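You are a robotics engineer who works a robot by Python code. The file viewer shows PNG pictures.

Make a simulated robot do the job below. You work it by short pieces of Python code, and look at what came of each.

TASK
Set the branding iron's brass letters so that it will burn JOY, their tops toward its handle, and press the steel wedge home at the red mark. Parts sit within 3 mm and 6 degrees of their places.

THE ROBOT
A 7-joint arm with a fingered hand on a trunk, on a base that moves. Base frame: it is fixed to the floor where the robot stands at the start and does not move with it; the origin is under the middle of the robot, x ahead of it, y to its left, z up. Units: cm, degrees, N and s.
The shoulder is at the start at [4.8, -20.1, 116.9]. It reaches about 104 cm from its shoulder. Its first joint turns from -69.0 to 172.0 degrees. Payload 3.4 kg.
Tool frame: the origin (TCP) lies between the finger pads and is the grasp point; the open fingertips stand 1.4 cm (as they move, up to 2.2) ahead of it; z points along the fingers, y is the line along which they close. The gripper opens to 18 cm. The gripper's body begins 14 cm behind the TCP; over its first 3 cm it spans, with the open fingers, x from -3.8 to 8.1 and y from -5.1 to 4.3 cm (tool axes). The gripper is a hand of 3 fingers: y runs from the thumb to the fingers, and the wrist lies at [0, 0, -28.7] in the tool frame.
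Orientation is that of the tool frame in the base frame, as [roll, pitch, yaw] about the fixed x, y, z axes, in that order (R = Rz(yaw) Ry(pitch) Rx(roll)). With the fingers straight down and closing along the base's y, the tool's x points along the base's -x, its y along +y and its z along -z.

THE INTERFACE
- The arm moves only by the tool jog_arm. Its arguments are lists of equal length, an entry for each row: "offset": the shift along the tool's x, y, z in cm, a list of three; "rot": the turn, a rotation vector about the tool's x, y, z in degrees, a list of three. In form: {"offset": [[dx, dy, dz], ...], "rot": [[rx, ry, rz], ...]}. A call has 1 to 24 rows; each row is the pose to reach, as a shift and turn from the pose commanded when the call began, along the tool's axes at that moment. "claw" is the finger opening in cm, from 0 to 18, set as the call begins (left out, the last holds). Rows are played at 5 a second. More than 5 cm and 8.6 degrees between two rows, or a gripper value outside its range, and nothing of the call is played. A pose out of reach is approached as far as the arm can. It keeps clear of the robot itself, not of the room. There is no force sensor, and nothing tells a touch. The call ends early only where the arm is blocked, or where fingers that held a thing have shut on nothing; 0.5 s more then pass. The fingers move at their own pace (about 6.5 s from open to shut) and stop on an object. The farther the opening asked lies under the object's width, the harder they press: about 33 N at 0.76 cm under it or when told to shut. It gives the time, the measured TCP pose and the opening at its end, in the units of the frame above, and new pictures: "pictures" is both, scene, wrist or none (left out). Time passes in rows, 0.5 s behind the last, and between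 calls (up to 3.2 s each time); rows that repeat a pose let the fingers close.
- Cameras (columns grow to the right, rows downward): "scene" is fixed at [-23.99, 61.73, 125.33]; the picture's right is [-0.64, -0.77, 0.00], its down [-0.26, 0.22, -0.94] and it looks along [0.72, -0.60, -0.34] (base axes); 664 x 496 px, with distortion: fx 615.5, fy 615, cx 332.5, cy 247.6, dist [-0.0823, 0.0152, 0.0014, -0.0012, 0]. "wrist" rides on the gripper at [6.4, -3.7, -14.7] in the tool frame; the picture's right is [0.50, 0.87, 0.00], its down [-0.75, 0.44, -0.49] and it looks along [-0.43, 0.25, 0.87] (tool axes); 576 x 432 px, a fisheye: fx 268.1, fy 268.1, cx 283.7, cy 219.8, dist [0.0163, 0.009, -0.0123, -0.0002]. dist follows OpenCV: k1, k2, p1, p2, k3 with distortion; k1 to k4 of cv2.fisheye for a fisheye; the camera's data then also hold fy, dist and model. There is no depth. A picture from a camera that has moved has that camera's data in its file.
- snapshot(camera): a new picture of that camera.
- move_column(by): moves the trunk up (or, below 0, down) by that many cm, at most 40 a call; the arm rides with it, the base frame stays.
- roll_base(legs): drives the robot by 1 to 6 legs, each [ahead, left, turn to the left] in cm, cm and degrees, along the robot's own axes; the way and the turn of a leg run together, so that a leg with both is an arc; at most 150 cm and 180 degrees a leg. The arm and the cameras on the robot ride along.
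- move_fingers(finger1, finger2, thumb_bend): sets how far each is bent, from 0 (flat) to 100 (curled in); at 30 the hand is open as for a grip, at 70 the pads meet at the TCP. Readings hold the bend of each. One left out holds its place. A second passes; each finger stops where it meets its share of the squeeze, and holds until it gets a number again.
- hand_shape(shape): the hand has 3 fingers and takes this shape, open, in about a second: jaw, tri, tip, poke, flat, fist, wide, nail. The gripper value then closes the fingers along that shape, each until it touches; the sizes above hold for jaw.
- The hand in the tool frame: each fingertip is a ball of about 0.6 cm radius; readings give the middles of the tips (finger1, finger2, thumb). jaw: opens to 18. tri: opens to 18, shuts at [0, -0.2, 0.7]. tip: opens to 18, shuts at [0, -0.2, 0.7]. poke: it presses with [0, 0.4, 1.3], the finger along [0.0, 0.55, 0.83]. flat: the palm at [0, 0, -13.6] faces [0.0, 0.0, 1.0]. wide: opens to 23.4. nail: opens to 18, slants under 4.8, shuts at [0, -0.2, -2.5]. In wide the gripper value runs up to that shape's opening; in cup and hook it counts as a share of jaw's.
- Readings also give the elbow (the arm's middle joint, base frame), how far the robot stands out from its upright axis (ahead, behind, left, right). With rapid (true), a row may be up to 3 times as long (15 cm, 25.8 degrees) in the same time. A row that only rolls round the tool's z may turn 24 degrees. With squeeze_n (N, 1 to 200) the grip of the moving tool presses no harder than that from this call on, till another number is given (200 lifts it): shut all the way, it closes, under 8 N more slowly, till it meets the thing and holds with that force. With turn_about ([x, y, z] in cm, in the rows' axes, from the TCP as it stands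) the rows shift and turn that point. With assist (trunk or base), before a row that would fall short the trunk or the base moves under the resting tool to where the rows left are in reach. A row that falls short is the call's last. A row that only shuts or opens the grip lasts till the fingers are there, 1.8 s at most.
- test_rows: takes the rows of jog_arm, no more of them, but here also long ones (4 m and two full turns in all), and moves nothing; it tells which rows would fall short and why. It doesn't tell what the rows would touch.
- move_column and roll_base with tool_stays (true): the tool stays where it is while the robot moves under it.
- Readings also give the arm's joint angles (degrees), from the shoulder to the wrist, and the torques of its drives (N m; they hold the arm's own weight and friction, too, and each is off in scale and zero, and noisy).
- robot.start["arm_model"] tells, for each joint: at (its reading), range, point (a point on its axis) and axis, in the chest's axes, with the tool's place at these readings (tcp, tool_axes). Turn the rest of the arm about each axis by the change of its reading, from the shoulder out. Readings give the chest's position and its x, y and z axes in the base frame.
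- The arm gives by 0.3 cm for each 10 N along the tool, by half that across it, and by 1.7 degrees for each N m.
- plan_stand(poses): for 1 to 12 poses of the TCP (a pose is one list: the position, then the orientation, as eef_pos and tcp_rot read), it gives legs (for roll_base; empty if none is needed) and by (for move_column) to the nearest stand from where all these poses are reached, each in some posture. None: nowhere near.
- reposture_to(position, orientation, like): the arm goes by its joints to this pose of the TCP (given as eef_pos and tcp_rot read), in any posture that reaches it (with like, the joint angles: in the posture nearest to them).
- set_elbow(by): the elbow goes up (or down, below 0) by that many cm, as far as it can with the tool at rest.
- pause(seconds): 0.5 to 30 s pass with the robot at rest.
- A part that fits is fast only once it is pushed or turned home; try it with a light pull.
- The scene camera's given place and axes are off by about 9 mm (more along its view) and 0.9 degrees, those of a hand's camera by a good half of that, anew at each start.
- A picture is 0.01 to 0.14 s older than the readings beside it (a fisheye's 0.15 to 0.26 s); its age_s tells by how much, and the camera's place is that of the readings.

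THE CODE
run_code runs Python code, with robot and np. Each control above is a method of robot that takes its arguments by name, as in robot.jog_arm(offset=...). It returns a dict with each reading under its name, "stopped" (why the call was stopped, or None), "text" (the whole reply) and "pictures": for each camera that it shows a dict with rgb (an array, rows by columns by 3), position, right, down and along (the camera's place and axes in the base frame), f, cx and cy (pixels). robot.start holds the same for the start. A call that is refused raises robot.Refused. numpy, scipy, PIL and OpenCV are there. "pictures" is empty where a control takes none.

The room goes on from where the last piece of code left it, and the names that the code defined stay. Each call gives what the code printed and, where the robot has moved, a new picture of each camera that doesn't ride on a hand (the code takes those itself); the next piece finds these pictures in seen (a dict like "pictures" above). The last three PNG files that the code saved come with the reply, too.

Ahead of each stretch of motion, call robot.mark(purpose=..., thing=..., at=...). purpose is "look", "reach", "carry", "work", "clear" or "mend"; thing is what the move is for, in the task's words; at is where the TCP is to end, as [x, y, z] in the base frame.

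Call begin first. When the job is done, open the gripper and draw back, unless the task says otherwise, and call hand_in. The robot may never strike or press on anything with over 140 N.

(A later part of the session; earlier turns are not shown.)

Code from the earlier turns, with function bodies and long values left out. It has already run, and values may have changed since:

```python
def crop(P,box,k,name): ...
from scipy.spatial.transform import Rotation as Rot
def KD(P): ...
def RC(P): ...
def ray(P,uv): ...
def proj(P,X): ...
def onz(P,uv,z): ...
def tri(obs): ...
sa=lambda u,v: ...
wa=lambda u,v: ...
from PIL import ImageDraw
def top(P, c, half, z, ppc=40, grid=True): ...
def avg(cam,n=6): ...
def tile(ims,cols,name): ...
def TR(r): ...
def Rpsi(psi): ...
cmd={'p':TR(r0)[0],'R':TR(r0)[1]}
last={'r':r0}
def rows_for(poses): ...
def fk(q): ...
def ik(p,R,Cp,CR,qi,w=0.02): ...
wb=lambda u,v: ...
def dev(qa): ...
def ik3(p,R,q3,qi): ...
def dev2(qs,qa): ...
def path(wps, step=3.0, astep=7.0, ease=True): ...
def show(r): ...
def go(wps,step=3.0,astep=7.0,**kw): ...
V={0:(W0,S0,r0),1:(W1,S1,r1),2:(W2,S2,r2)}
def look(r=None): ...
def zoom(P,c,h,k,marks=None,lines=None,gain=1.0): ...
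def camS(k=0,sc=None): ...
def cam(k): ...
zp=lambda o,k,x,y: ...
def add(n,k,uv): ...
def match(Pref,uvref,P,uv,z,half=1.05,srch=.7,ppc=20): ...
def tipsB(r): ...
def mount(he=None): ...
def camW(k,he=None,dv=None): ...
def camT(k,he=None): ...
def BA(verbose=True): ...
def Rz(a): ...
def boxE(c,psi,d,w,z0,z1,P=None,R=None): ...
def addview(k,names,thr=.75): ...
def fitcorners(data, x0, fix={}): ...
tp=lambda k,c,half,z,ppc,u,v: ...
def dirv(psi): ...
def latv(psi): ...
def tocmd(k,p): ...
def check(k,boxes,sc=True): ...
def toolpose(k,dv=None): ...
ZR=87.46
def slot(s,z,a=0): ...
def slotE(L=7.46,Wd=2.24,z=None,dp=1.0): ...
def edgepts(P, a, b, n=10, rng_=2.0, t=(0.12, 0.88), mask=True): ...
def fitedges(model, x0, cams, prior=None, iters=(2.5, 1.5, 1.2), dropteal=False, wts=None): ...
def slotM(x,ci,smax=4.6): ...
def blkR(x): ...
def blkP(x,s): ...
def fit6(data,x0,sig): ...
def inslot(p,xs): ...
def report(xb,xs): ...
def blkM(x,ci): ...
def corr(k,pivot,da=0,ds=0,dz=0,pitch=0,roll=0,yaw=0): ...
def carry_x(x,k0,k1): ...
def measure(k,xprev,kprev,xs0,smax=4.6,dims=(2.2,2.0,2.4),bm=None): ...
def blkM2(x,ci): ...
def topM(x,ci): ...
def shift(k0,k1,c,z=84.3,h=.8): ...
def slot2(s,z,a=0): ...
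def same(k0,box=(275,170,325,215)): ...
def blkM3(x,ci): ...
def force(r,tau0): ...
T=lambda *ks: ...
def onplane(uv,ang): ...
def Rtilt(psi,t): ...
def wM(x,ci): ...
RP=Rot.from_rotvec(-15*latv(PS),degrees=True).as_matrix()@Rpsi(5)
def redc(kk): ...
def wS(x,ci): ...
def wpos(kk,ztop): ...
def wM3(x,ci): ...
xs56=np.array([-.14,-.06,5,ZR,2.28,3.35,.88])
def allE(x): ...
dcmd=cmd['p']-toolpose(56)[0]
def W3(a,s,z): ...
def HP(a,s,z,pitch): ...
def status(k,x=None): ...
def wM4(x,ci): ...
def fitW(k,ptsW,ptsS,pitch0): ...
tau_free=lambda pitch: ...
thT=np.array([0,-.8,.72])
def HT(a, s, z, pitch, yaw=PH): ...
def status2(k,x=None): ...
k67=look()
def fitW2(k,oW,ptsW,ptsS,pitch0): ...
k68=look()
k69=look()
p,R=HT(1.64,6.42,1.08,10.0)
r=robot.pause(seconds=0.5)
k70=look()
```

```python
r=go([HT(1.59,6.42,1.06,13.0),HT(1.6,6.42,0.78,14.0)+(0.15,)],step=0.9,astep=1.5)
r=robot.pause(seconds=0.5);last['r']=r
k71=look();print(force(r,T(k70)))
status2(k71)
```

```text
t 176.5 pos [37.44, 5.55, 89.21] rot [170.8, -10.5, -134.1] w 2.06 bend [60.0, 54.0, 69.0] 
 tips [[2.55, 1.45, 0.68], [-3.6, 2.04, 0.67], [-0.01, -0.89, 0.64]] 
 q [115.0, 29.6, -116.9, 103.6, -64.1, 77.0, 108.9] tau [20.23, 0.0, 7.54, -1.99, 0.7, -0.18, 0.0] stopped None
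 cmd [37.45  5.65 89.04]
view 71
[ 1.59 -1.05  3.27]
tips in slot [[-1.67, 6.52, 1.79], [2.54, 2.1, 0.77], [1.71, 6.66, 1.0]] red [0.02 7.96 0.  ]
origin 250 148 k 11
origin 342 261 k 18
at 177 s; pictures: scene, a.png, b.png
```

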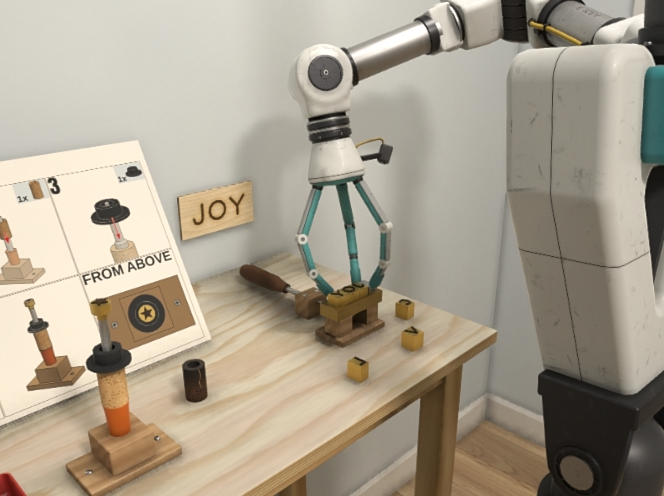

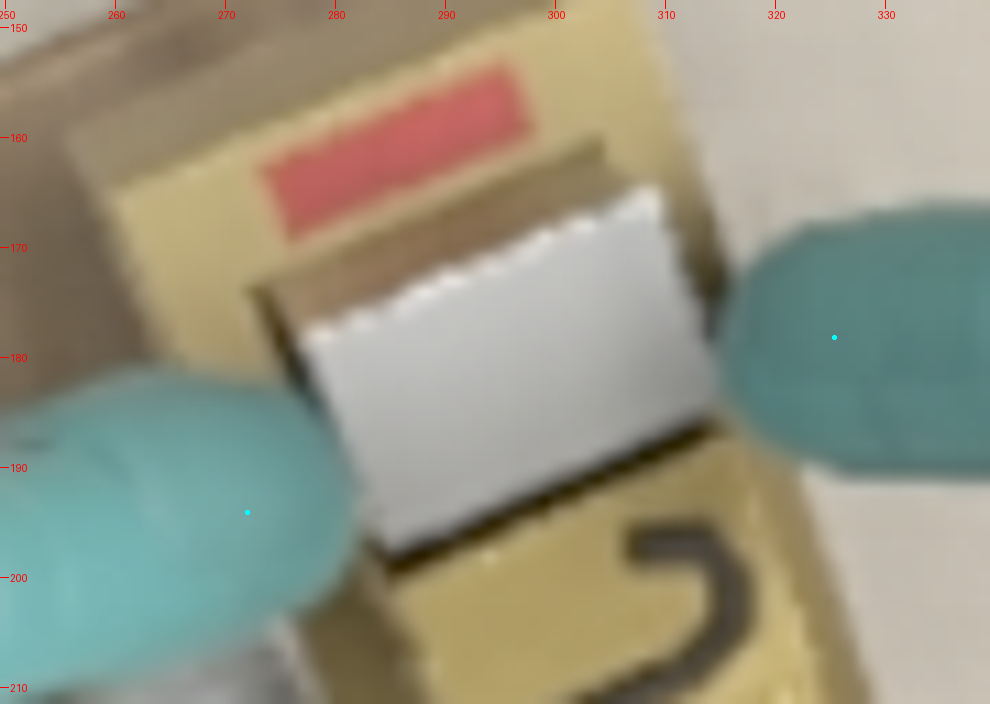

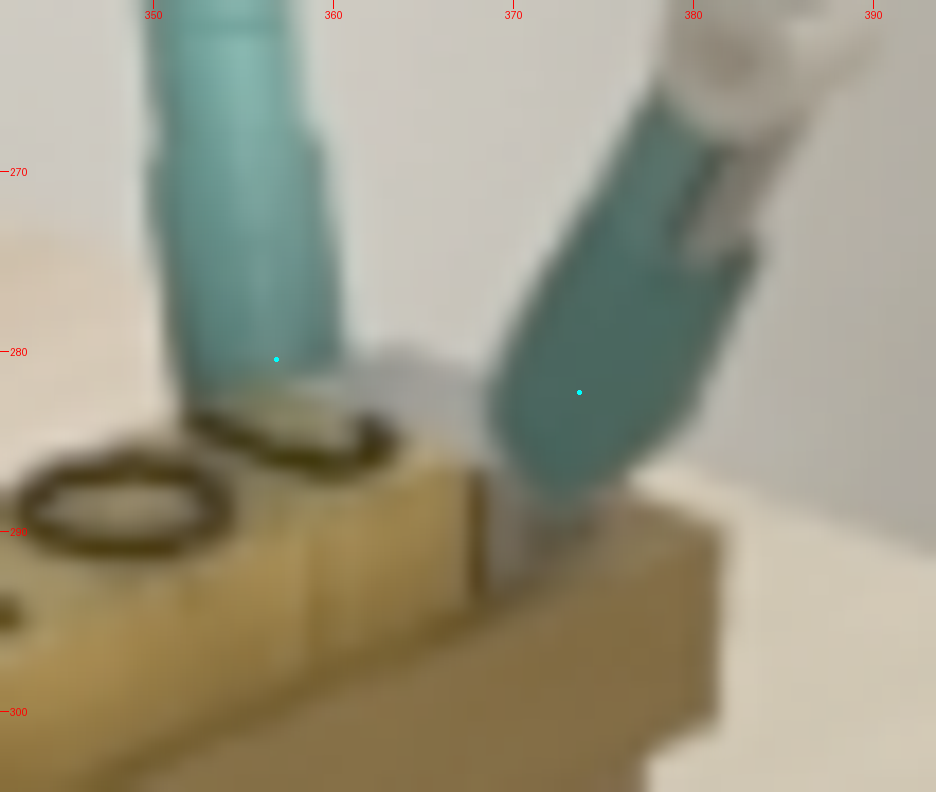

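```python
print([(j['range']) for j in robot.start['arm_model']['joints']] if 'joints' in robot.start['arm_model'] else robot.start['arm_model'].keys())
def HL(a,s,z,lean=-15,yaw=-45):
    R=Rot.from_rotvec(lean*latv(yaw),degrees=True).as_matrix()@Rpsi(yaw);return W3(a,s,z)+dcmd-R@thT,R
print(np.abs(HL(0,0,0,-15,5)[1]-RP).max())
for yaw in (-45,-30,5):
    p,R=HL(0,6.75,1.4,-15,yaw)
    o,q=rows_for(path([HL(0,6.75,2.3,-15,yaw),HL(0,6.75,0.3,-15,yaw)],3,7));print(yaw,robot.test_rows(offset=o,rot=q)['text'])
    print([inslot(p+R@np.array(t),xs56).round(2).tolist() for t in [(3.55,1.95,.75),(-3.6,2.04,.7),(-8.3,4.8,.7)]])
for k in range(40,53):
    r=V[k][2];print(k,r['t'],r['eef_pos'],r['bend'],r['fingertips'],r['joint torques'])
crop(V[k71][1],(220,220,460,400),4,'c.png')
```

```text
dict_keys(['at', 'range', 'point', 'axis', 'slides', 'tcp', 'tool_axes'])
0.00045172422105212086
-45 every row is in reach
fingertips at the last pose, as now bent (base frame): [[32.9, 4.4, 87.2], [36.8, 9.1, 87.0], [36.3, 4.5, 87.8]]
[[-4.4, 7.05, 0.64], [1.01, 2.38, 0.66], [2.9, -2.68, -0.05]]
-30 every row is in reach
fingertips at the last pose, as now bent (base frame): [[33.1, 3.5, 87.2], [35.6, 9.1, 87.0], [36.3, 4.5, 87.8]]
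[[-4.18, 8.19, 0.64], [-0.16, 2.28, 0.66], [0.35, -3.1, -0.05]]
5 every row is in reach
fingertips at the last pose, as now bent (base frame): [[34.3, 1.9, 87.2], [33.2, 7.9, 87.0], [36.4, 4.6, 87.8]]
[[-2.62, 10.35, 0.64], [-2.72, 3.2, 0.66], [-5.39, -1.5, -0.05]]
40 99.9 [36.28, 4.91, 92.84] [67.0, 67.0, 60.0] [[1.09, 0.71, 0.72], [-1.11, 0.58, 0.66], [-0.01, -2.87, 0.68]] [20.0, -0.29, 8.18, -2.68, 0.64, -0.18, 0.03]
41 101.5 [36.27, 4.93, 92.85] [74.0, 74.0, 70.0] [[1.23, 0.82, -4.53], [-1.3, 0.69, -4.57], [0.04, 0.75, 0.72]] [19.49, -0.56, 8.0, -2.81, 0.55, -0.26, 0.07]
42 103.9 [36.92, 4.68, 90.39] [74.0, 74.0, 70.0] [[1.38, 0.77, -4.63], [-1.39, 0.84, -4.73], [-0.03, 0.0, 0.68]] [17.61, -1.02, 7.4, -2.32, 0.41, -0.21, 0.08]
43 106.5 [36.03, 4.49, 89.88] [74.0, 74.0, 70.0] [[1.38, 0.77, -4.63], [-1.39, 0.84, -4.73], [0.08, 0.05, 0.71]] [9.4, -2.7, 1.39, -0.13, 0.81, -1.26, 0.08]
44 108.1 [36.22, 4.55, 89.77] [74.0, 74.0, 70.0] [[1.38, 0.77, -4.63], [-1.39, 0.84, -4.73], [0.08, 0.05, 0.71]] [4.38, -3.22, -3.63, 0.8, 0.9, -1.46, 0.02]
45 113.1 [35.29, 4.44, 91.89] [76.0, 77.0, 66.0] [[0.67, 0.36, -3.96], [-0.48, 0.32, -3.85], [0.0, -1.37, 0.62]] [19.2, -0.43, 7.83, -2.62, 0.59, -0.24, 0.05]
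46 122.7 [35.09, 4.53, 89.25] [66.0, 66.0, 57.0] [[1.33, 0.72, 0.63], [-1.28, 0.73, 0.68], [0.0, -3.61, 0.69]] [19.02, -0.19, 7.48, -2.28, 0.49, -0.32, 0.03]
47 125.1 [35.35, 4.56, 89.28] [68.0, 68.0, 62.0] [[0.78, 0.58, 0.82], [-0.94, 0.57, 0.89], [-0.01, -2.61, 0.74]] [17.87, -1.04, 6.12, -2.13, 0.1, -0.47, 0.05]
48 126.5 [35.26, 4.61, 89.32] [67.0, 68.0, 62.0] [[0.92, 0.72, 0.91], [-0.79, 0.58, 1.02], [-0.04, -2.38, 0.7]] [18.5, -0.21, 6.49, -0.66, 0.9, 0.06, 0.07]
49 127.6 [35.41, 4.69, 89.5] [67.0, 67.0, 63.0] [[0.84, 0.81, 0.9], [-0.89, 0.79, 1.14], [0.04, -2.31, 0.83]] [19.77, 0.04, 7.78, -1.73, 1.05, 0.11, 0.04]
50 128.6 [35.41, 4.63, 89.64] [68.0, 67.0, 63.0] [[0.84, 0.81, 0.9], [-0.89, 0.79, 1.14], [0.04, -2.31, 0.83]] [20.37, -0.19, 8.7, -1.57, 1.42, 0.1, 0.0]
51 132.1 [35.27, 4.47, 92.01] [65.0, 65.0, 57.0] [[1.48, 0.91, 0.72], [-1.47, 0.89, 0.88], [0.01, -3.62, 0.72]] [19.4, -0.82, 7.84, -2.68, 0.56, -0.23, 0.04]
52 135.7 [34.85, 4.4, 89.02] [69.0, 69.0, 57.0] [[0.74, 0.58, 0.72], [-0.66, 0.36, 0.73], [0.01, -3.62, 0.72]] [16.81, -1.43, 6.08, -2.59, -0.12, -0.97, 0.03]
at 177 s; pictures: scene, c.png
```

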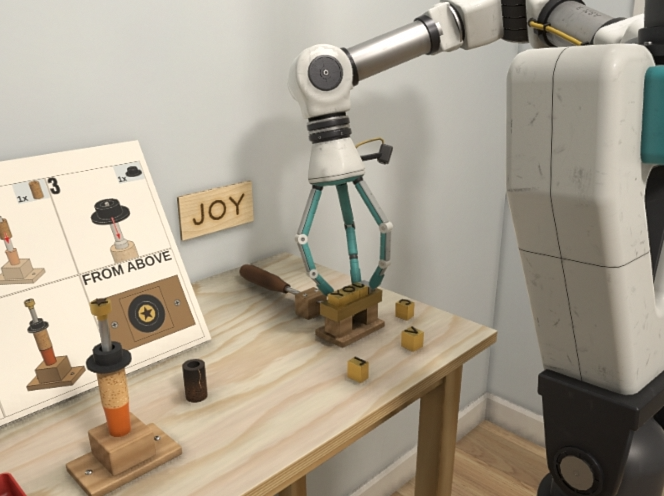

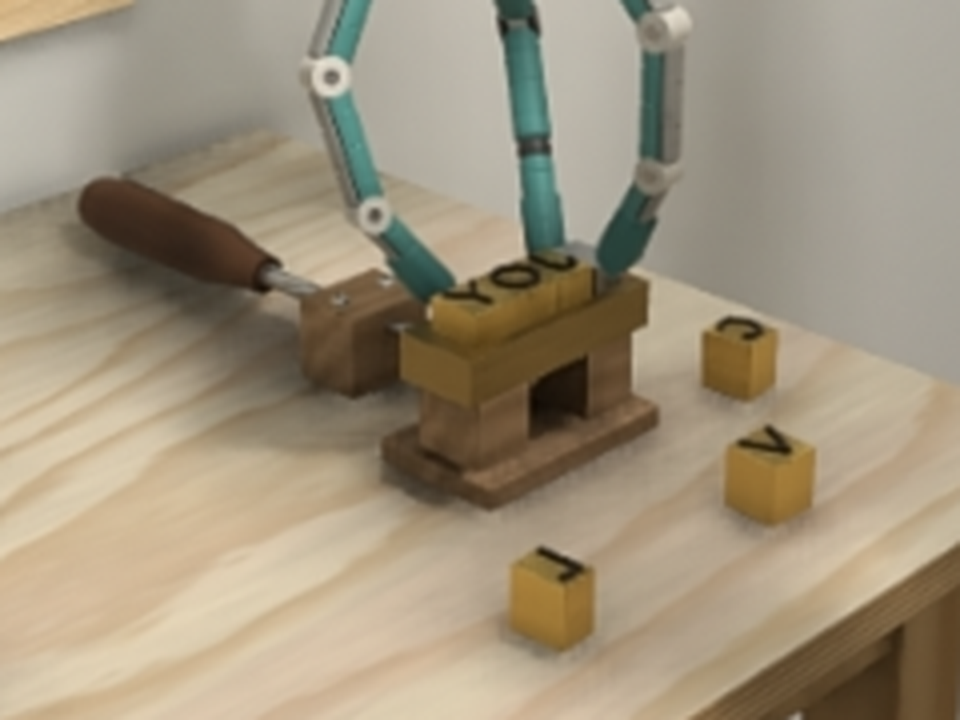

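```python
p,R=HL(0.0,6.72,2.3)
robot.mark(purpose='reach',thing='steel wedge',at=p.round(2).tolist())
r=robot.move_fingers(finger1=56,finger2=32);last['r']=r
r=go([HT(1.85,6.5,2.2,9.0),(p,R)],step=0.8,astep=5,squeeze_n=200)
r=robot.pause(seconds=0.5);last['r']=r
k72=look()
status2(k72)
```

```text
t 180.4 pos [35.76, 5.35, 90.34] rot [-165.0, 0.1, -134.9] w 2.81 bend [56.0, 32.0, 69.0] 
 tips [[3.26, 1.91, 0.75], [-8.03, 4.6, 0.8], [0.0, -0.92, 0.8]] 
 q [127.6, 20.1, -118.9, 122.1, -82.2, 72.4, 138.6] tau [18.86, 2.03, 6.62, -3.11, 0.45, -0.05, 0.01] stopped None
 cmd [35.58  5.3  90.23]
view 72
tips in slot [[-3.97, 6.84, 1.66], [3.0, -2.41, 0.94], [0.29, 6.84, 2.34]] red [0.24 7.92 0.  ]
origin 237 155 k 11
origin 342 261 k 18
at 181 s; pictures: scene, a.png, b.png
```

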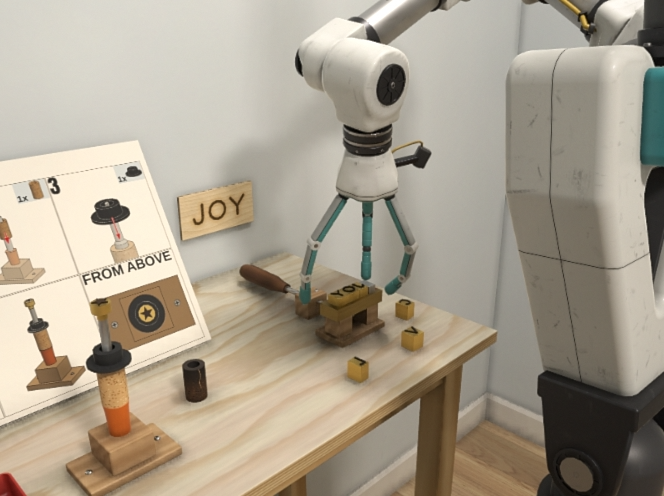

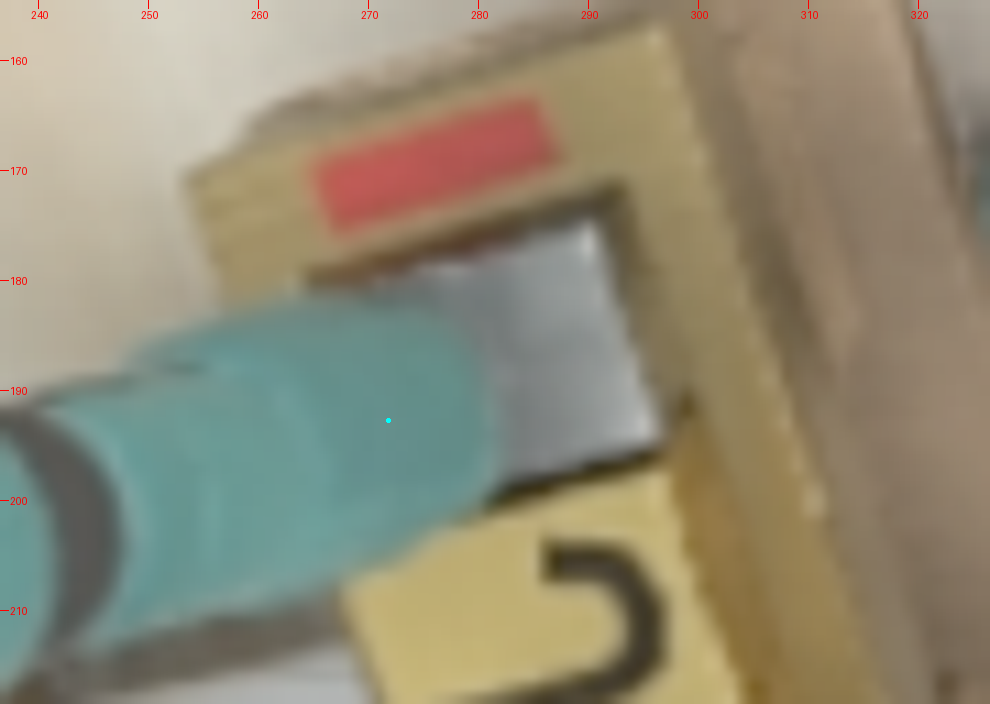

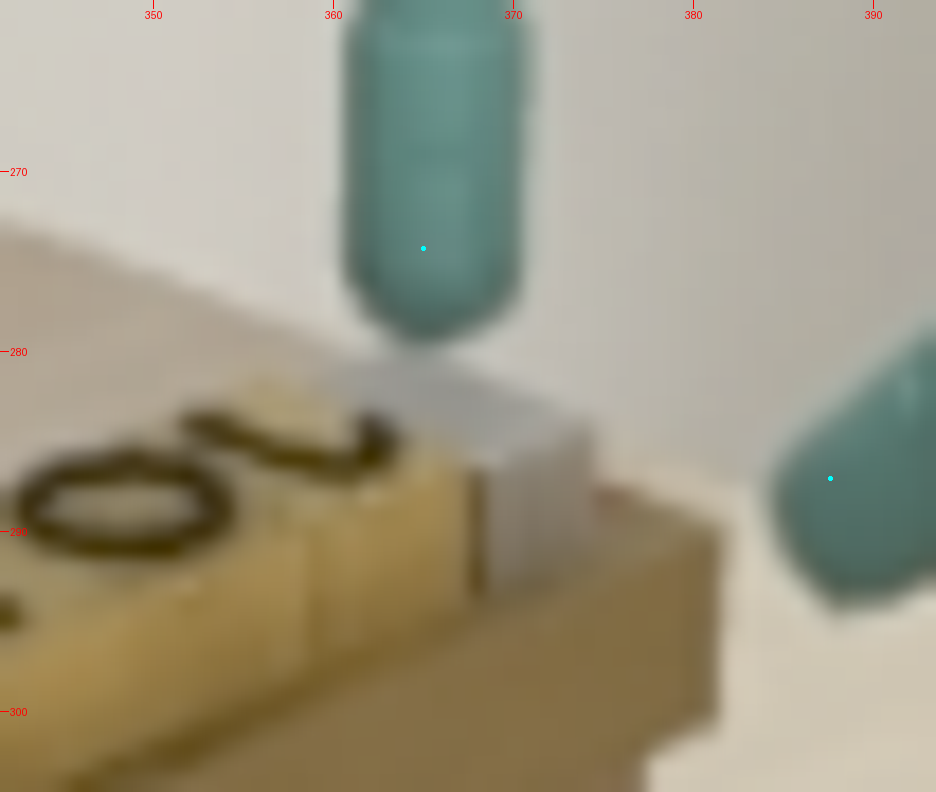

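```python
def wz(k):
    x0=np.array([36.29,4.66,87.47,5,0,0,2.2,1.45,1.0])
    x,sd,D=fitedges(lambda x,ci:wS(x,0),x0,[camS(k)],prior=lambda x:(x-x0)/[.01,.01,1,.1,.01,.01,.01,.01,.001],iters=(1.6,1.2))
    return round(x[2]+1,3),round(sd[2],3)
print([(k,wz(k)) for k in (40,41,45,51,72)])
p,R=HL(-0.12,6.70,0.8)
robot.mark(purpose='work',thing='steel wedge',at=p.round(2).tolist())
r=go([(p,R)],step=0.3)
r=robot.pause(seconds=0.5);last['r']=r;show(r)
k73=look();print(force(r,T(k72)),wz(k73))
status2(k73)
```

```text
[(40, (np.float64(88.534), np.float64(0.022))), (41, (np.float64(88.532), np.float64(0.021))), (45, (np.float64(88.404), np.float64(0.021))), (51, (np.float64(88.536), np.float64(0.021))), (72, (np.float64(88.512), np.float64(0.023)))]
t 182.3 pos [35.45, 5.32, 89.54] rot [-164.5, 0.3, -134.9] w 2.83 bend [56.0, 32.0, 68.0] 
 tips [[3.26, 1.91, 0.75], [-8.03, 4.6, 0.8], [0.04, -0.99, 0.71]] 
 q [126.8, 19.3, -119.3, 122.1, -83.4, 72.2, 139.8] tau [10.56, -0.47, 1.55, -1.45, 0.21, -1.88, 0.06] stopped None
 cmd [35.46  5.31 88.73]
t 182.8 pos [35.46, 5.32, 89.53] rot [-164.4, 0.3, -134.9] w 2.83 bend [56.0, 32.0, 68.0] 
 tips [[3.26, 1.91, 0.75], [-8.03, 4.6, 0.8], [0.04, -0.99, 0.71]] 
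 q [126.9, 19.2, -119.3, 122.1, -83.4, 72.2, 139.8] tau [11.3, -0.51, 1.66, -1.29, 0.26, -1.94, 0.02] stopped None
view 73
[-0.   -1.67 23.11] (np.float64(88.417), np.float64(0.029))
tips in slot [[-4.26, 6.85, 0.82], [2.72, -2.39, 0.1], [-0.01, 6.91, 1.65]] red [0.13 7.96 0.  ]
origin 232 159 k 11
origin 342 261 k 18
at 183 s; pictures: scene, a.png, b.png
```

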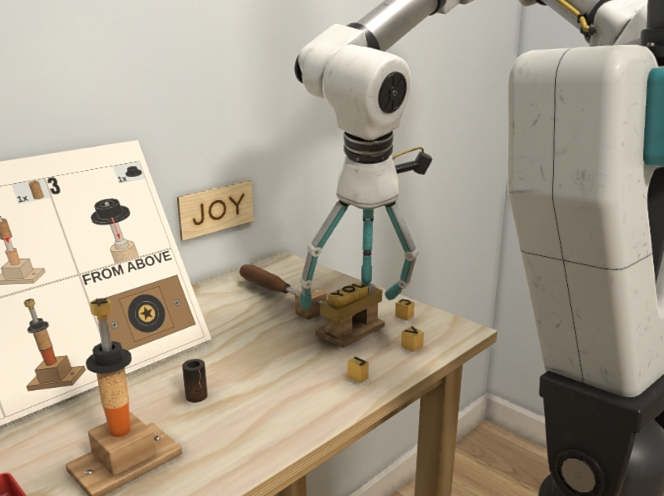

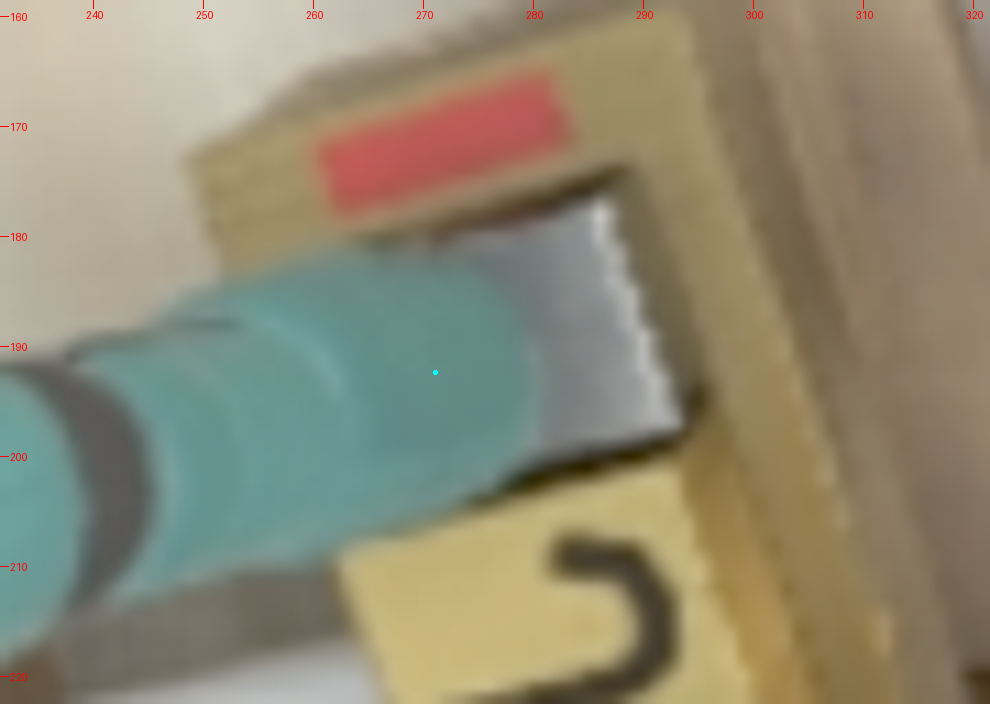

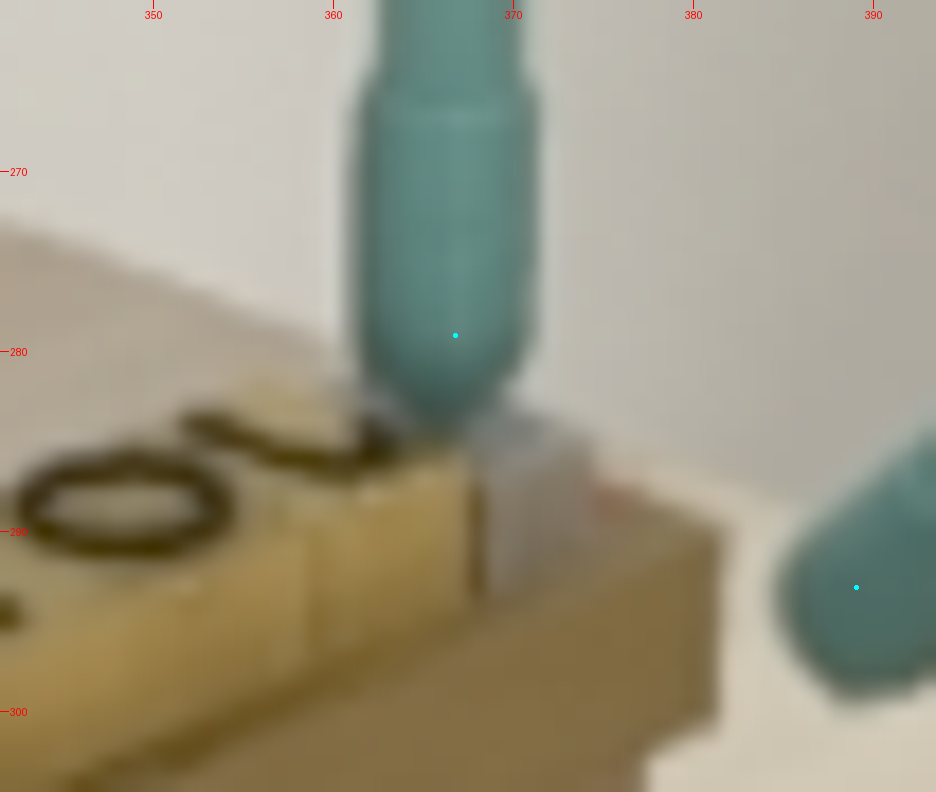

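```python
p,R=HT(1.85,6.78,0.86,0.0)
robot.mark(purpose='reach',thing='steel wedge',at=p.round(2).tolist())
r=go([HL(-0.05,6.70,2.2),HT(1.9,6.78,2.2,0.0),(p,R,0.45)],step=0.7,astep=5,squeeze_n=3)
r=robot.pause(seconds=0.5);last['r']=r;show(r)
k74=look();print(force(r,T(k67,k68)),wz(k74))
status2(k74)
```

```text
t 184.9 pos [37.63, 5.23, 88.94] rot [-179.9, 0.0, -134.9] w 2.83 bend [56.0, 32.0, 69.0] 
 tips [[3.26, 1.91, 0.75], [-8.03, 4.6, 0.8], [0.04, -0.99, 0.71]] 
 q [121.2, 31.3, -118.8, 115.3, -75.7, 68.4, 120.5] tau [19.73, -0.4, 7.65, -2.25, 0.51, -0.31, 0.09] stopped None
 cmd [37.54  5.29 89.02]
t 185.4 pos [37.6, 5.22, 88.92] rot [-179.9, 0.0, -134.9] w 2.83 bend [56.0, 32.0, 69.0] 
 tips [[3.26, 1.91, 0.75], [-8.03, 4.6, 0.8], [0.04, -0.99, 0.71]] 
 q [121.2, 31.3, -118.8, 115.4, -75.7, 68.4, 120.5] tau [20.17, 0.39, 7.9, -2.35, 0.58, -0.21, 0.03] stopped None
view 74
[ 0.38 -0.05 -0.11] (np.float64(88.411), np.float64(0.022))
tips in slot [[-2.31, 6.94, 0.71], [4.59, -2.39, 0.65], [2.02, 7.08, 0.75]] red [0.11 7.91 0.  ]
origin 258 154 k 11
origin 342 261 k 18
at 185 s; pictures: scene, a.png, b.png
```

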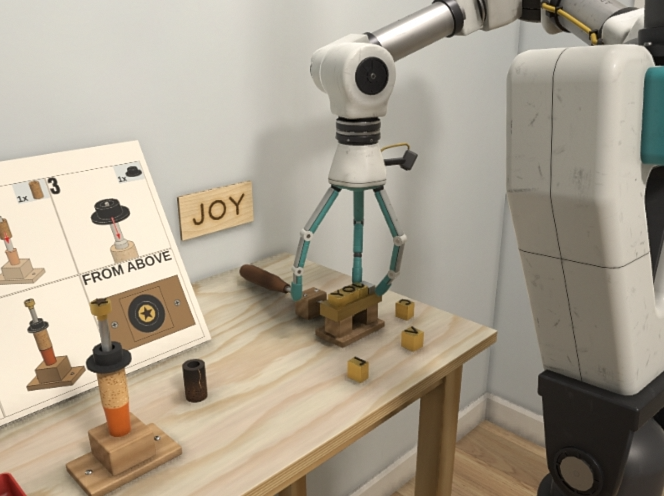

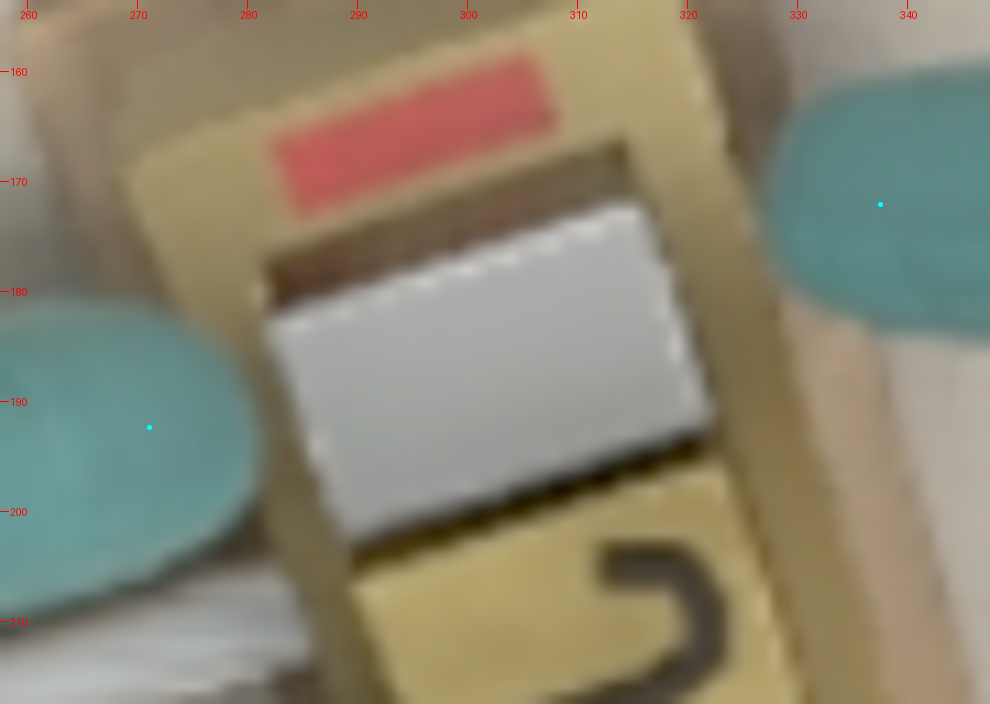

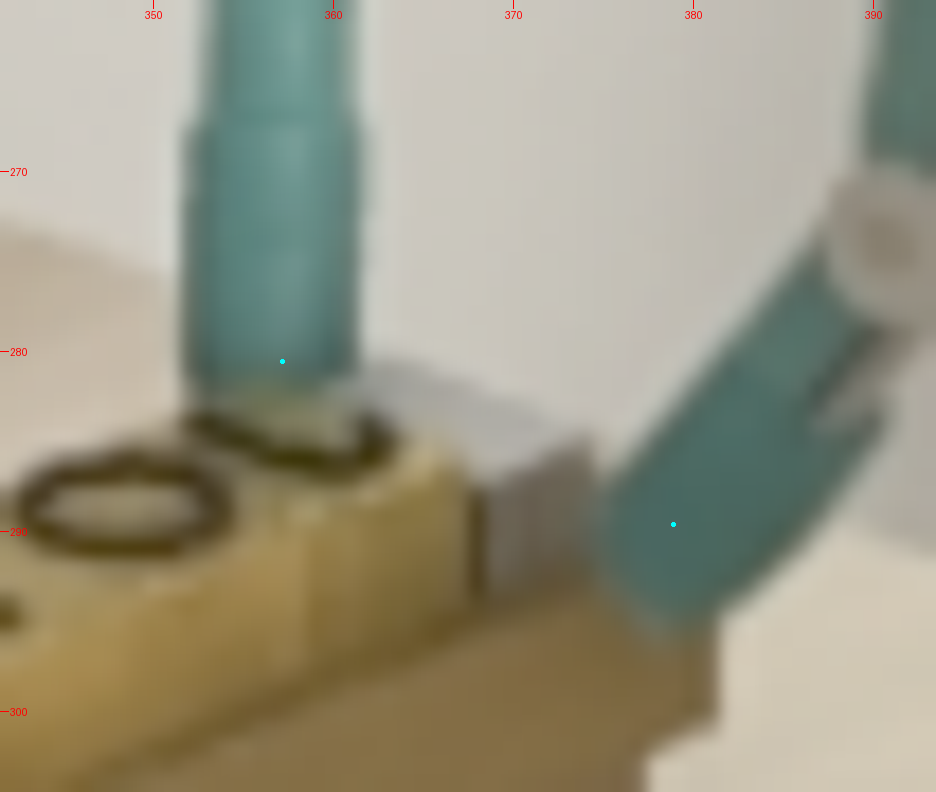

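```python
r=robot.move_fingers(finger1=60.5,thumb_bend=71.5);last['r']=r;show(r)
r=robot.pause(seconds=0.5);last['r']=r;show(r)
k75=look();print(force(r,T(k74)),wz(k75))
status2(k75)
```

```text
t 186.8 pos [37.58, 5.18, 88.92] rot [-179.9, -0.1, -134.9] w 1.86 bend [59.0, 32.0, 71.0] 
 tips [[2.75, 1.6, 0.77], [-8.03, 4.6, 0.8], [0.04, -0.46, 0.63]] 
 q [121.2, 31.4, -118.8, 115.4, -75.7, 68.4, 120.4] tau [19.88, -0.41, 8.19, -2.94, 0.58, -0.45, 0.03] stopped None
t 187.3 pos [37.61, 5.18, 88.91] rot [-179.9, 0.0, -135.0] w 1.82 bend [59.0, 32.0, 71.0] 
 tips [[2.75, 1.6, 0.77], [-8.03, 4.6, 0.8], [-0.07, -0.31, 0.61]] 
 q [121.1, 31.4, -118.8, 115.3, -75.7, 68.4, 120.5] tau [20.16, -0.76, 8.19, -2.43, 0.69, -0.49, 0.06] stopped None
view 75
[ 0.09 -1.09  0.23] (np.float64(88.418), np.float64(0.022))
tips in slot [[-1.72, 6.88, 0.68], [4.61, -2.35, 0.64], [1.67, 6.53, 0.84]] red [0.09 7.91 0.  ]
origin 258 155 k 11
origin 342 261 k 18
at 187 s; pictures: scene, a.png, b.png
```

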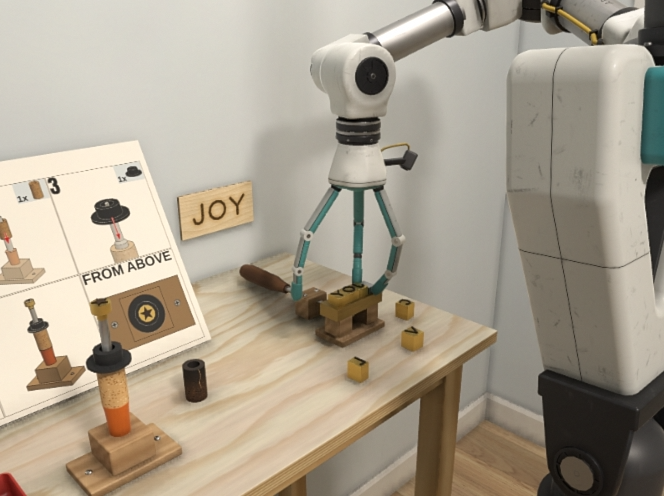

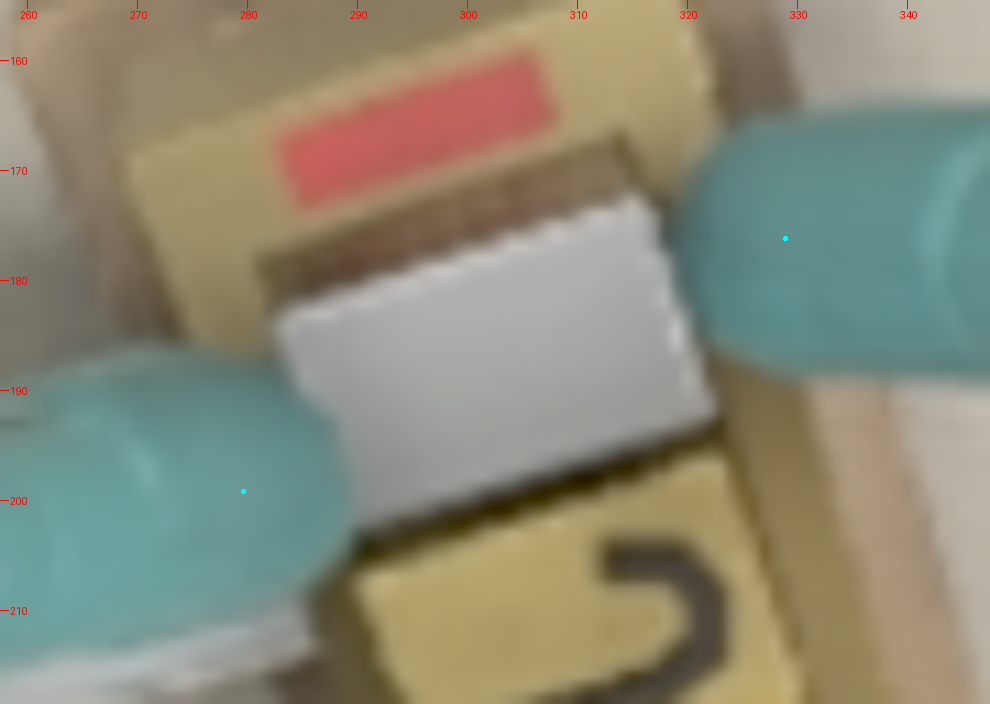

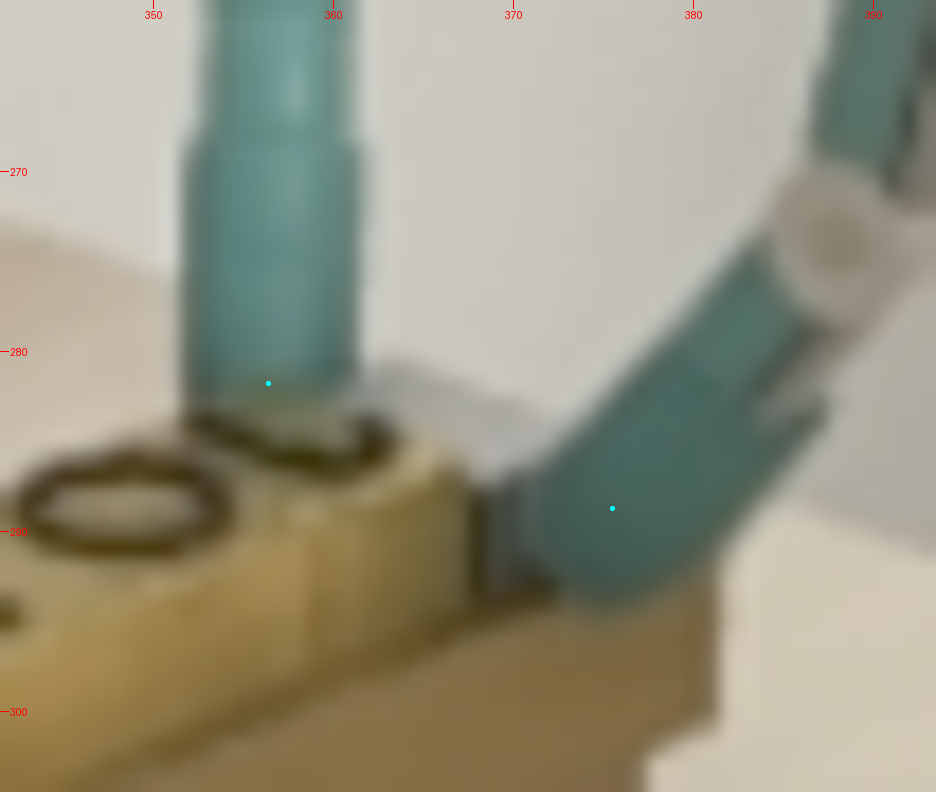

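```python
p=cmd['p']+[0,0,0.35]
robot.mark(purpose='work',thing='steel wedge',at=p.round(2).tolist())
r=go([(p,cmd['R'])],step=0.1)
k76=look();print(force(r,T(k74,k75)),wz(k76))
status2(k76)
```

```text
t 188.5 pos [37.59, 5.24, 89.24] rot [-179.9, 0.0, -135.0] w 1.69 bend [59.0, 32.0, 72.0] 
 tips [[2.75, 1.6, 0.77], [-8.03, 4.6, 0.8], [-0.04, -0.11, 0.53]] 
 q [121.4, 31.4, -118.6, 115.4, -75.4, 68.6, 120.4] tau [20.77, -0.24, 8.58, -2.43, 0.94, -0.21, 0.03] stopped None
 cmd [37.54  5.29 89.37]
view 76
[ 0.67  0.3  -2.4 ] (np.float64(88.614), np.float64(0.026))
tips in slot [[-1.73, 6.82, 1.01], [4.6, -2.41, 0.97], [1.5, 6.33, 1.25]] red [0.11 7.67 0.  ]
origin 258 152 k 11
origin 342 261 k 18
at 189 s; pictures: scene, a.png, b.png
```

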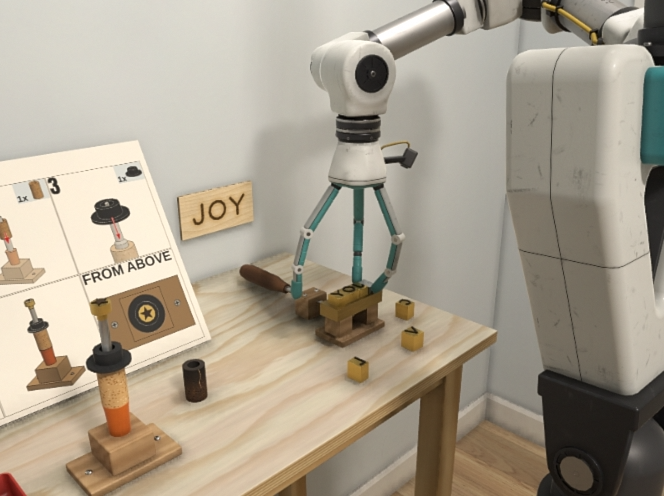

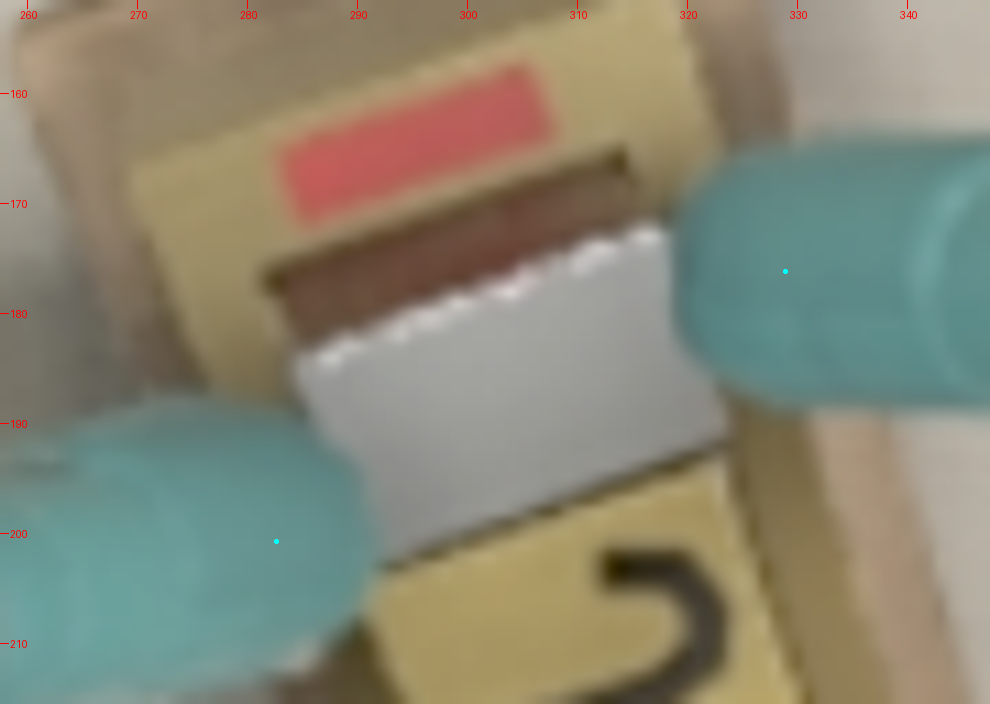

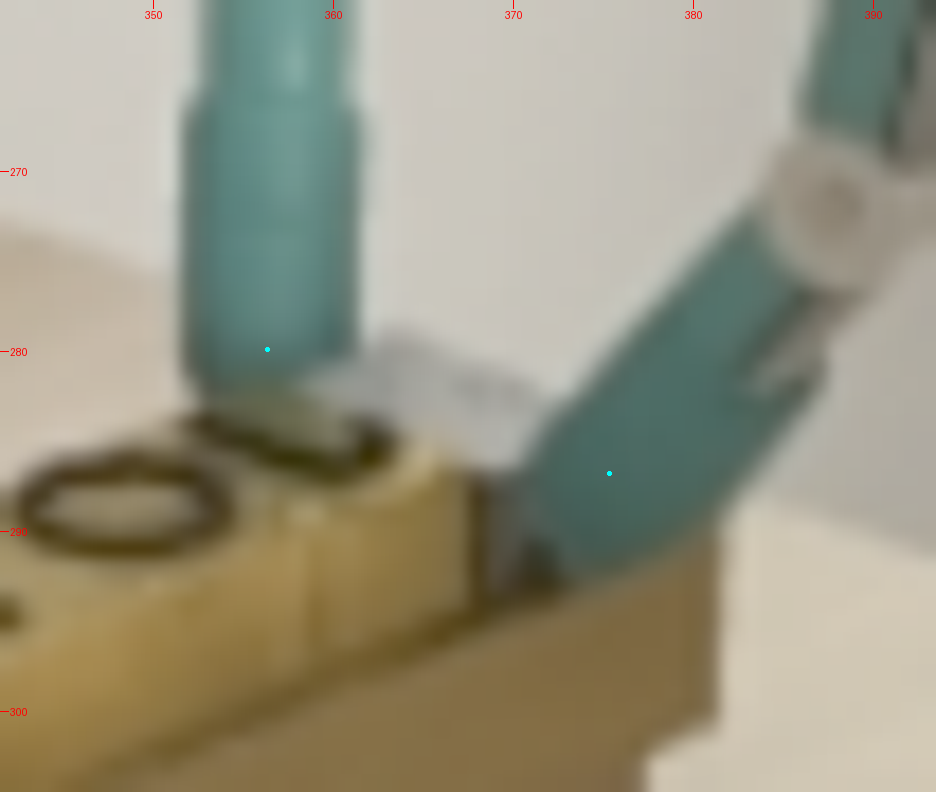

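```python
for k in sorted(V):
    r=V[k][2];print(k,r['t'],r['eef_pos'],r['tcp_rot'],r.get('bend'))
print([(k,float(wz(k)[0])) for k in list(range(40,52))+[72,73,74,75,76]])
ims=[]
for k in (40,41,45,46,47,48,49,50,51,71,72,73,74,75,76):
    off=np.r_[redc(k),ZR]-W3(0.05,7.84,0);Q=dict(cam(k));Q['position']=Q['position']-off
    im=top(Q,(36.3,4.9),(2.0,2.0),88.42,70,False);ImageDraw.Draw(im).text((3,3),str(k),fill=(255,0,0));ims.append(im)
tile(ims,5,'a.png')
```

```text
0 0.0 [41.73, -15.13, 115.15] [179.9, 0.0, 179.9] [30.0, 30.0, 30.0]
1 1.9 [37.56, -4.7, 115.1] [-180.0, -0.1, 179.8] [30.0, 30.0, 30.0]
2 8.5 [31.98, -8.04, 104.01] [179.8, 0.2, -84.9] [30.0, 30.0, 30.0]
3 10.9 [41.09, 0.84, 96.1] [-179.9, 0.2, -82.0] [48.0, 48.0, 47.0]
4 13.1 [54.57, 4.03, 93.14] [179.7, -0.2, -75.2] [58.0, 58.0, 58.0]
5 16.0 [58.53, 5.35, 86.86] [-179.9, 0.2, -75.6] [66.0, 66.0, 56.0]
6 17.4 [52.92, 4.89, 86.23] [-179.9, 0.2, -74.3] [66.0, 66.0, 56.0]
7 17.9 [52.92, 4.9, 86.22] [-179.9, 0.2, -74.3] [66.0, 66.0, 56.0]
8 19.7 [52.28, 4.79, 84.34] [180.0, 0.3, -72.6] [66.0, 66.0, 56.0]
9 21.0 [52.31, 4.79, 84.37] [180.0, 0.3, -72.6] [68.0, 69.0, 63.0]
10 25.0 [35.06, 10.03, 90.7] [-179.9, 0.2, -84.9] [69.0, 69.0, 63.0]
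11 26.6 [34.61, 9.99, 90.21] [-177.5, -0.7, -85.0] [69.0, 69.0, 63.0]
12 27.7 [34.67, 9.88, 90.08] [-177.5, -0.7, -85.0] [69.0, 69.0, 63.0]
13 28.9 [34.73, 9.79, 89.71] [-177.3, -0.7, -85.0] [69.0, 69.0, 63.0]
14 30.4 [34.64, 9.89, 89.38] [-177.5, -0.7, -84.9] [69.0, 69.0, 63.0]
15 31.9 [34.57, 10.32, 89.04] [-177.5, -0.7, -85.0] [69.0, 69.0, 63.0]
16 34.6 [34.66, 10.32, 91.51] [179.9, 0.0, -84.9] [57.0, 66.0, 59.0]
17 37.8 [39.74, 15.58, 89.94] [179.8, -0.3, -129.3] [57.0, 66.0, 66.0]
18 40.0 [39.8, 15.61, 84.31] [179.7, -0.1, -129.9] [57.0, 66.0, 66.0]
19 41.3 [39.81, 15.6, 84.35] [179.7, -0.1, -129.9] [61.0, 69.0, 69.0]
20 46.6 [37.0, 8.08, 90.56] [179.7, 0.1, -145.0] [61.0, 69.0, 68.0]
21 48.4 [37.18, 8.08, 90.0] [178.8, -4.5, -144.7] [61.0, 69.0, 68.0]
22 49.9 [37.1, 8.01, 89.63] [178.8, -4.5, -144.7] [61.0, 69.0, 68.0]
23 51.8 [37.07, 8.53, 89.04] [178.8, -4.5, -144.7] [61.0, 70.0, 68.0]
24 55.2 [37.09, 8.39, 91.67] [179.9, 0.1, -144.9] [58.0, 66.0, 57.0]
25 60.9 [27.11, 32.53, 87.08] [179.9, 0.0, -106.2] [66.0, 66.0, 57.0]
26 62.9 [26.71, 32.53, 84.48] [179.9, 0.0, -105.5] [66.0, 66.0, 57.0]
27 64.2 [26.71, 32.52, 84.51] [179.9, 0.0, -105.5] [70.0, 69.0, 62.0]
28 70.0 [35.29, 5.75, 90.79] [179.8, -0.1, -85.4] [70.0, 70.0, 62.0]
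29 71.5 [34.99, 5.74, 90.06] [-179.4, -0.2, -84.8] [70.0, 70.0, 62.0]
30 73.2 [34.93, 5.81, 89.81] [-178.9, -0.5, -85.4] [70.0, 70.0, 62.0]
31 75.2 [34.83, 6.2, 89.05] [-178.9, -0.5, -85.4] [70.0, 70.0, 62.0]
32 78.2 [34.93, 6.35, 91.71] [180.0, 0.0, -84.8] [67.0, 67.0, 57.0]
33 82.4 [52.11, 19.4, 86.82] [180.0, 6.0, -83.6] [67.0, 67.0, 57.0]
34 84.4 [52.24, 19.63, 84.2] [180.0, 6.0, -83.6] [67.0, 67.0, 57.0]
35 85.5 [52.24, 19.63, 84.24] [-179.9, 6.0, -83.6] [69.0, 69.0, 62.0]
36 87.2 [52.23, 19.19, 86.5] [-180.0, 5.9, -83.6] [69.0, 70.0, 62.0]
37 91.5 [35.16, 4.46, 91.3] [-180.0, 6.0, -85.1] [69.0, 70.0, 62.0]
38 93.9 [35.11, 4.42, 89.95] [178.8, 5.6, -87.8] [69.0, 70.0, 62.0]
39 95.7 [35.21, 4.61, 89.2] [178.9, 5.7, -87.9] [69.0, 70.0, 62.0]
40 99.9 [36.28, 4.91, 92.84] [179.8, 0.1, -84.9] [67.0, 67.0, 60.0]
41 101.5 [36.27, 4.93, 92.85] [179.9, 0.2, -84.9] [74.0, 74.0, 70.0]
42 103.9 [36.92, 4.68, 90.39] [-165.0, 0.3, -84.8] [74.0, 74.0, 70.0]
43 106.5 [36.03, 4.49, 89.88] [-164.6, 0.3, -84.9] [74.0, 74.0, 70.0]
44 108.1 [36.22, 4.55, 89.77] [-164.1, 0.3, -84.9] [74.0, 74.0, 70.0]
45 113.1 [35.29, 4.44, 91.89] [179.7, 0.1, -84.9] [76.0, 77.0, 66.0]
46 122.7 [35.09, 4.53, 89.25] [179.7, 0.1, -84.9] [66.0, 66.0, 57.0]
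47 125.1 [35.35, 4.56, 89.28] [179.7, 0.1, -84.9] [68.0, 68.0, 62.0]
48 126.5 [35.26, 4.61, 89.32] [179.8, 0.2, -84.8] [67.0, 68.0, 62.0]
49 127.6 [35.41, 4.69, 89.5] [179.8, 0.1, -84.7] [67.0, 67.0, 63.0]
50 128.6 [35.41, 4.63, 89.64] [179.7, 0.1, -84.7] [68.0, 67.0, 63.0]
51 132.1 [35.27, 4.47, 92.01] [179.7, 0.1, -84.9] [65.0, 65.0, 57.0]
52 135.7 [34.85, 4.4, 89.02] [179.7, -0.1, -85.0] [69.0, 69.0, 57.0]
53 138.3 [35.22, 4.51, 89.11] [179.8, 0.1, -84.9] [69.0, 68.0, 62.0]
54 140.1 [35.16, 4.34, 89.65] [179.8, 0.2, -84.8] [68.0, 68.0, 63.0]
55 141.7 [35.19, 4.61, 90.19] [179.7, 0.2, -84.8] [68.0, 69.0, 62.0]
56 142.2 [35.22, 4.59, 90.21] [179.7, 0.2, -84.8] [68.0, 69.0, 62.0]
57 145.7 [34.03, 4.52, 89.02] [-167.0, 0.0, -84.7] [70.0, 70.0, 56.0]
58 148.4 [34.17, 4.41, 88.99] [-167.0, 0.0, -84.7] [69.0, 70.0, 60.0]
59 150.2 [34.54, 4.5, 89.46] [-176.7, 0.2, -84.8] [70.0, 69.0, 61.0]
60 154.5 [34.3, 4.53, 89.02] [-167.2, 0.1, -84.9] [69.0, 70.0, 60.0]
61 155.1 [34.3, 4.53, 89.03] [-167.2, 0.1, -84.9] [69.0, 70.0, 60.0]
62 156.7 [34.8, 4.55, 89.37] [-172.7, 0.0, -84.9] [70.0, 68.0, 61.0]
63 163.8 [37.71, 5.35, 91.73] [-175.1, 5.9, -134.7] [54.0, 54.0, 69.0]
64 165.4 [37.21, 5.5, 89.18] [-174.1, 7.2, -134.6] [54.0, 54.0, 69.0]
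65 167.3 [37.46, 5.57, 89.13] [-174.2, 6.8, -134.6] [57.0, 54.0, 69.0]
66 168.3 [37.38, 5.62, 89.11] [-174.2, 6.7, -134.6] [58.0, 54.0, 69.0]
67 170.0 [37.36, 5.74, 89.18] [-178.0, 2.5, -134.8] [59.0, 54.0, 69.0]
68 171.9 [37.43, 5.46, 89.14] [177.8, -2.6, -134.9] [59.0, 54.0, 69.0]
69 173.3 [37.44, 5.45, 89.14] [178.0, -2.5, -134.9] [59.0, 54.0, 69.0]
70 175.3 [37.38, 5.62, 89.37] [173.3, -7.9, -134.4] [59.0, 54.0, 69.0]
71 177.0 [37.46, 5.52, 89.22] [170.9, -10.5, -134.1] [60.0, 54.0, 69.0]
72 180.9 [35.76, 5.35, 90.34] [-165.1, 0.1, -134.9] [56.0, 32.0, 69.0]
73 182.8 [35.46, 5.32, 89.53] [-164.4, 0.3, -134.9] [56.0, 32.0, 68.0]
74 185.4 [37.6, 5.22, 88.92] [-179.9, 0.0, -134.9] [56.0, 32.0, 69.0]
75 187.3 [37.61, 5.18, 88.91] [-179.9, 0.0, -135.0] [59.0, 32.0, 71.0]
76 188.5 [37.59, 5.24, 89.24] [-179.9, 0.0, -135.0] [59.0, 32.0, 72.0]
[(40, 88.534), (41, 88.532), (42, 88.535), (43, 88.421), (44, 88.416), (45, 88.404), (46, 88.624), (47, 88.572), (48, 88.443), (49, 88.45), (50, 88.525), (51, 88.536), (72, 88.512), (73, 88.417), (74, 88.411), (75, 88.418), (76, 88.614)]
at 189 s; pictures: a.png
```

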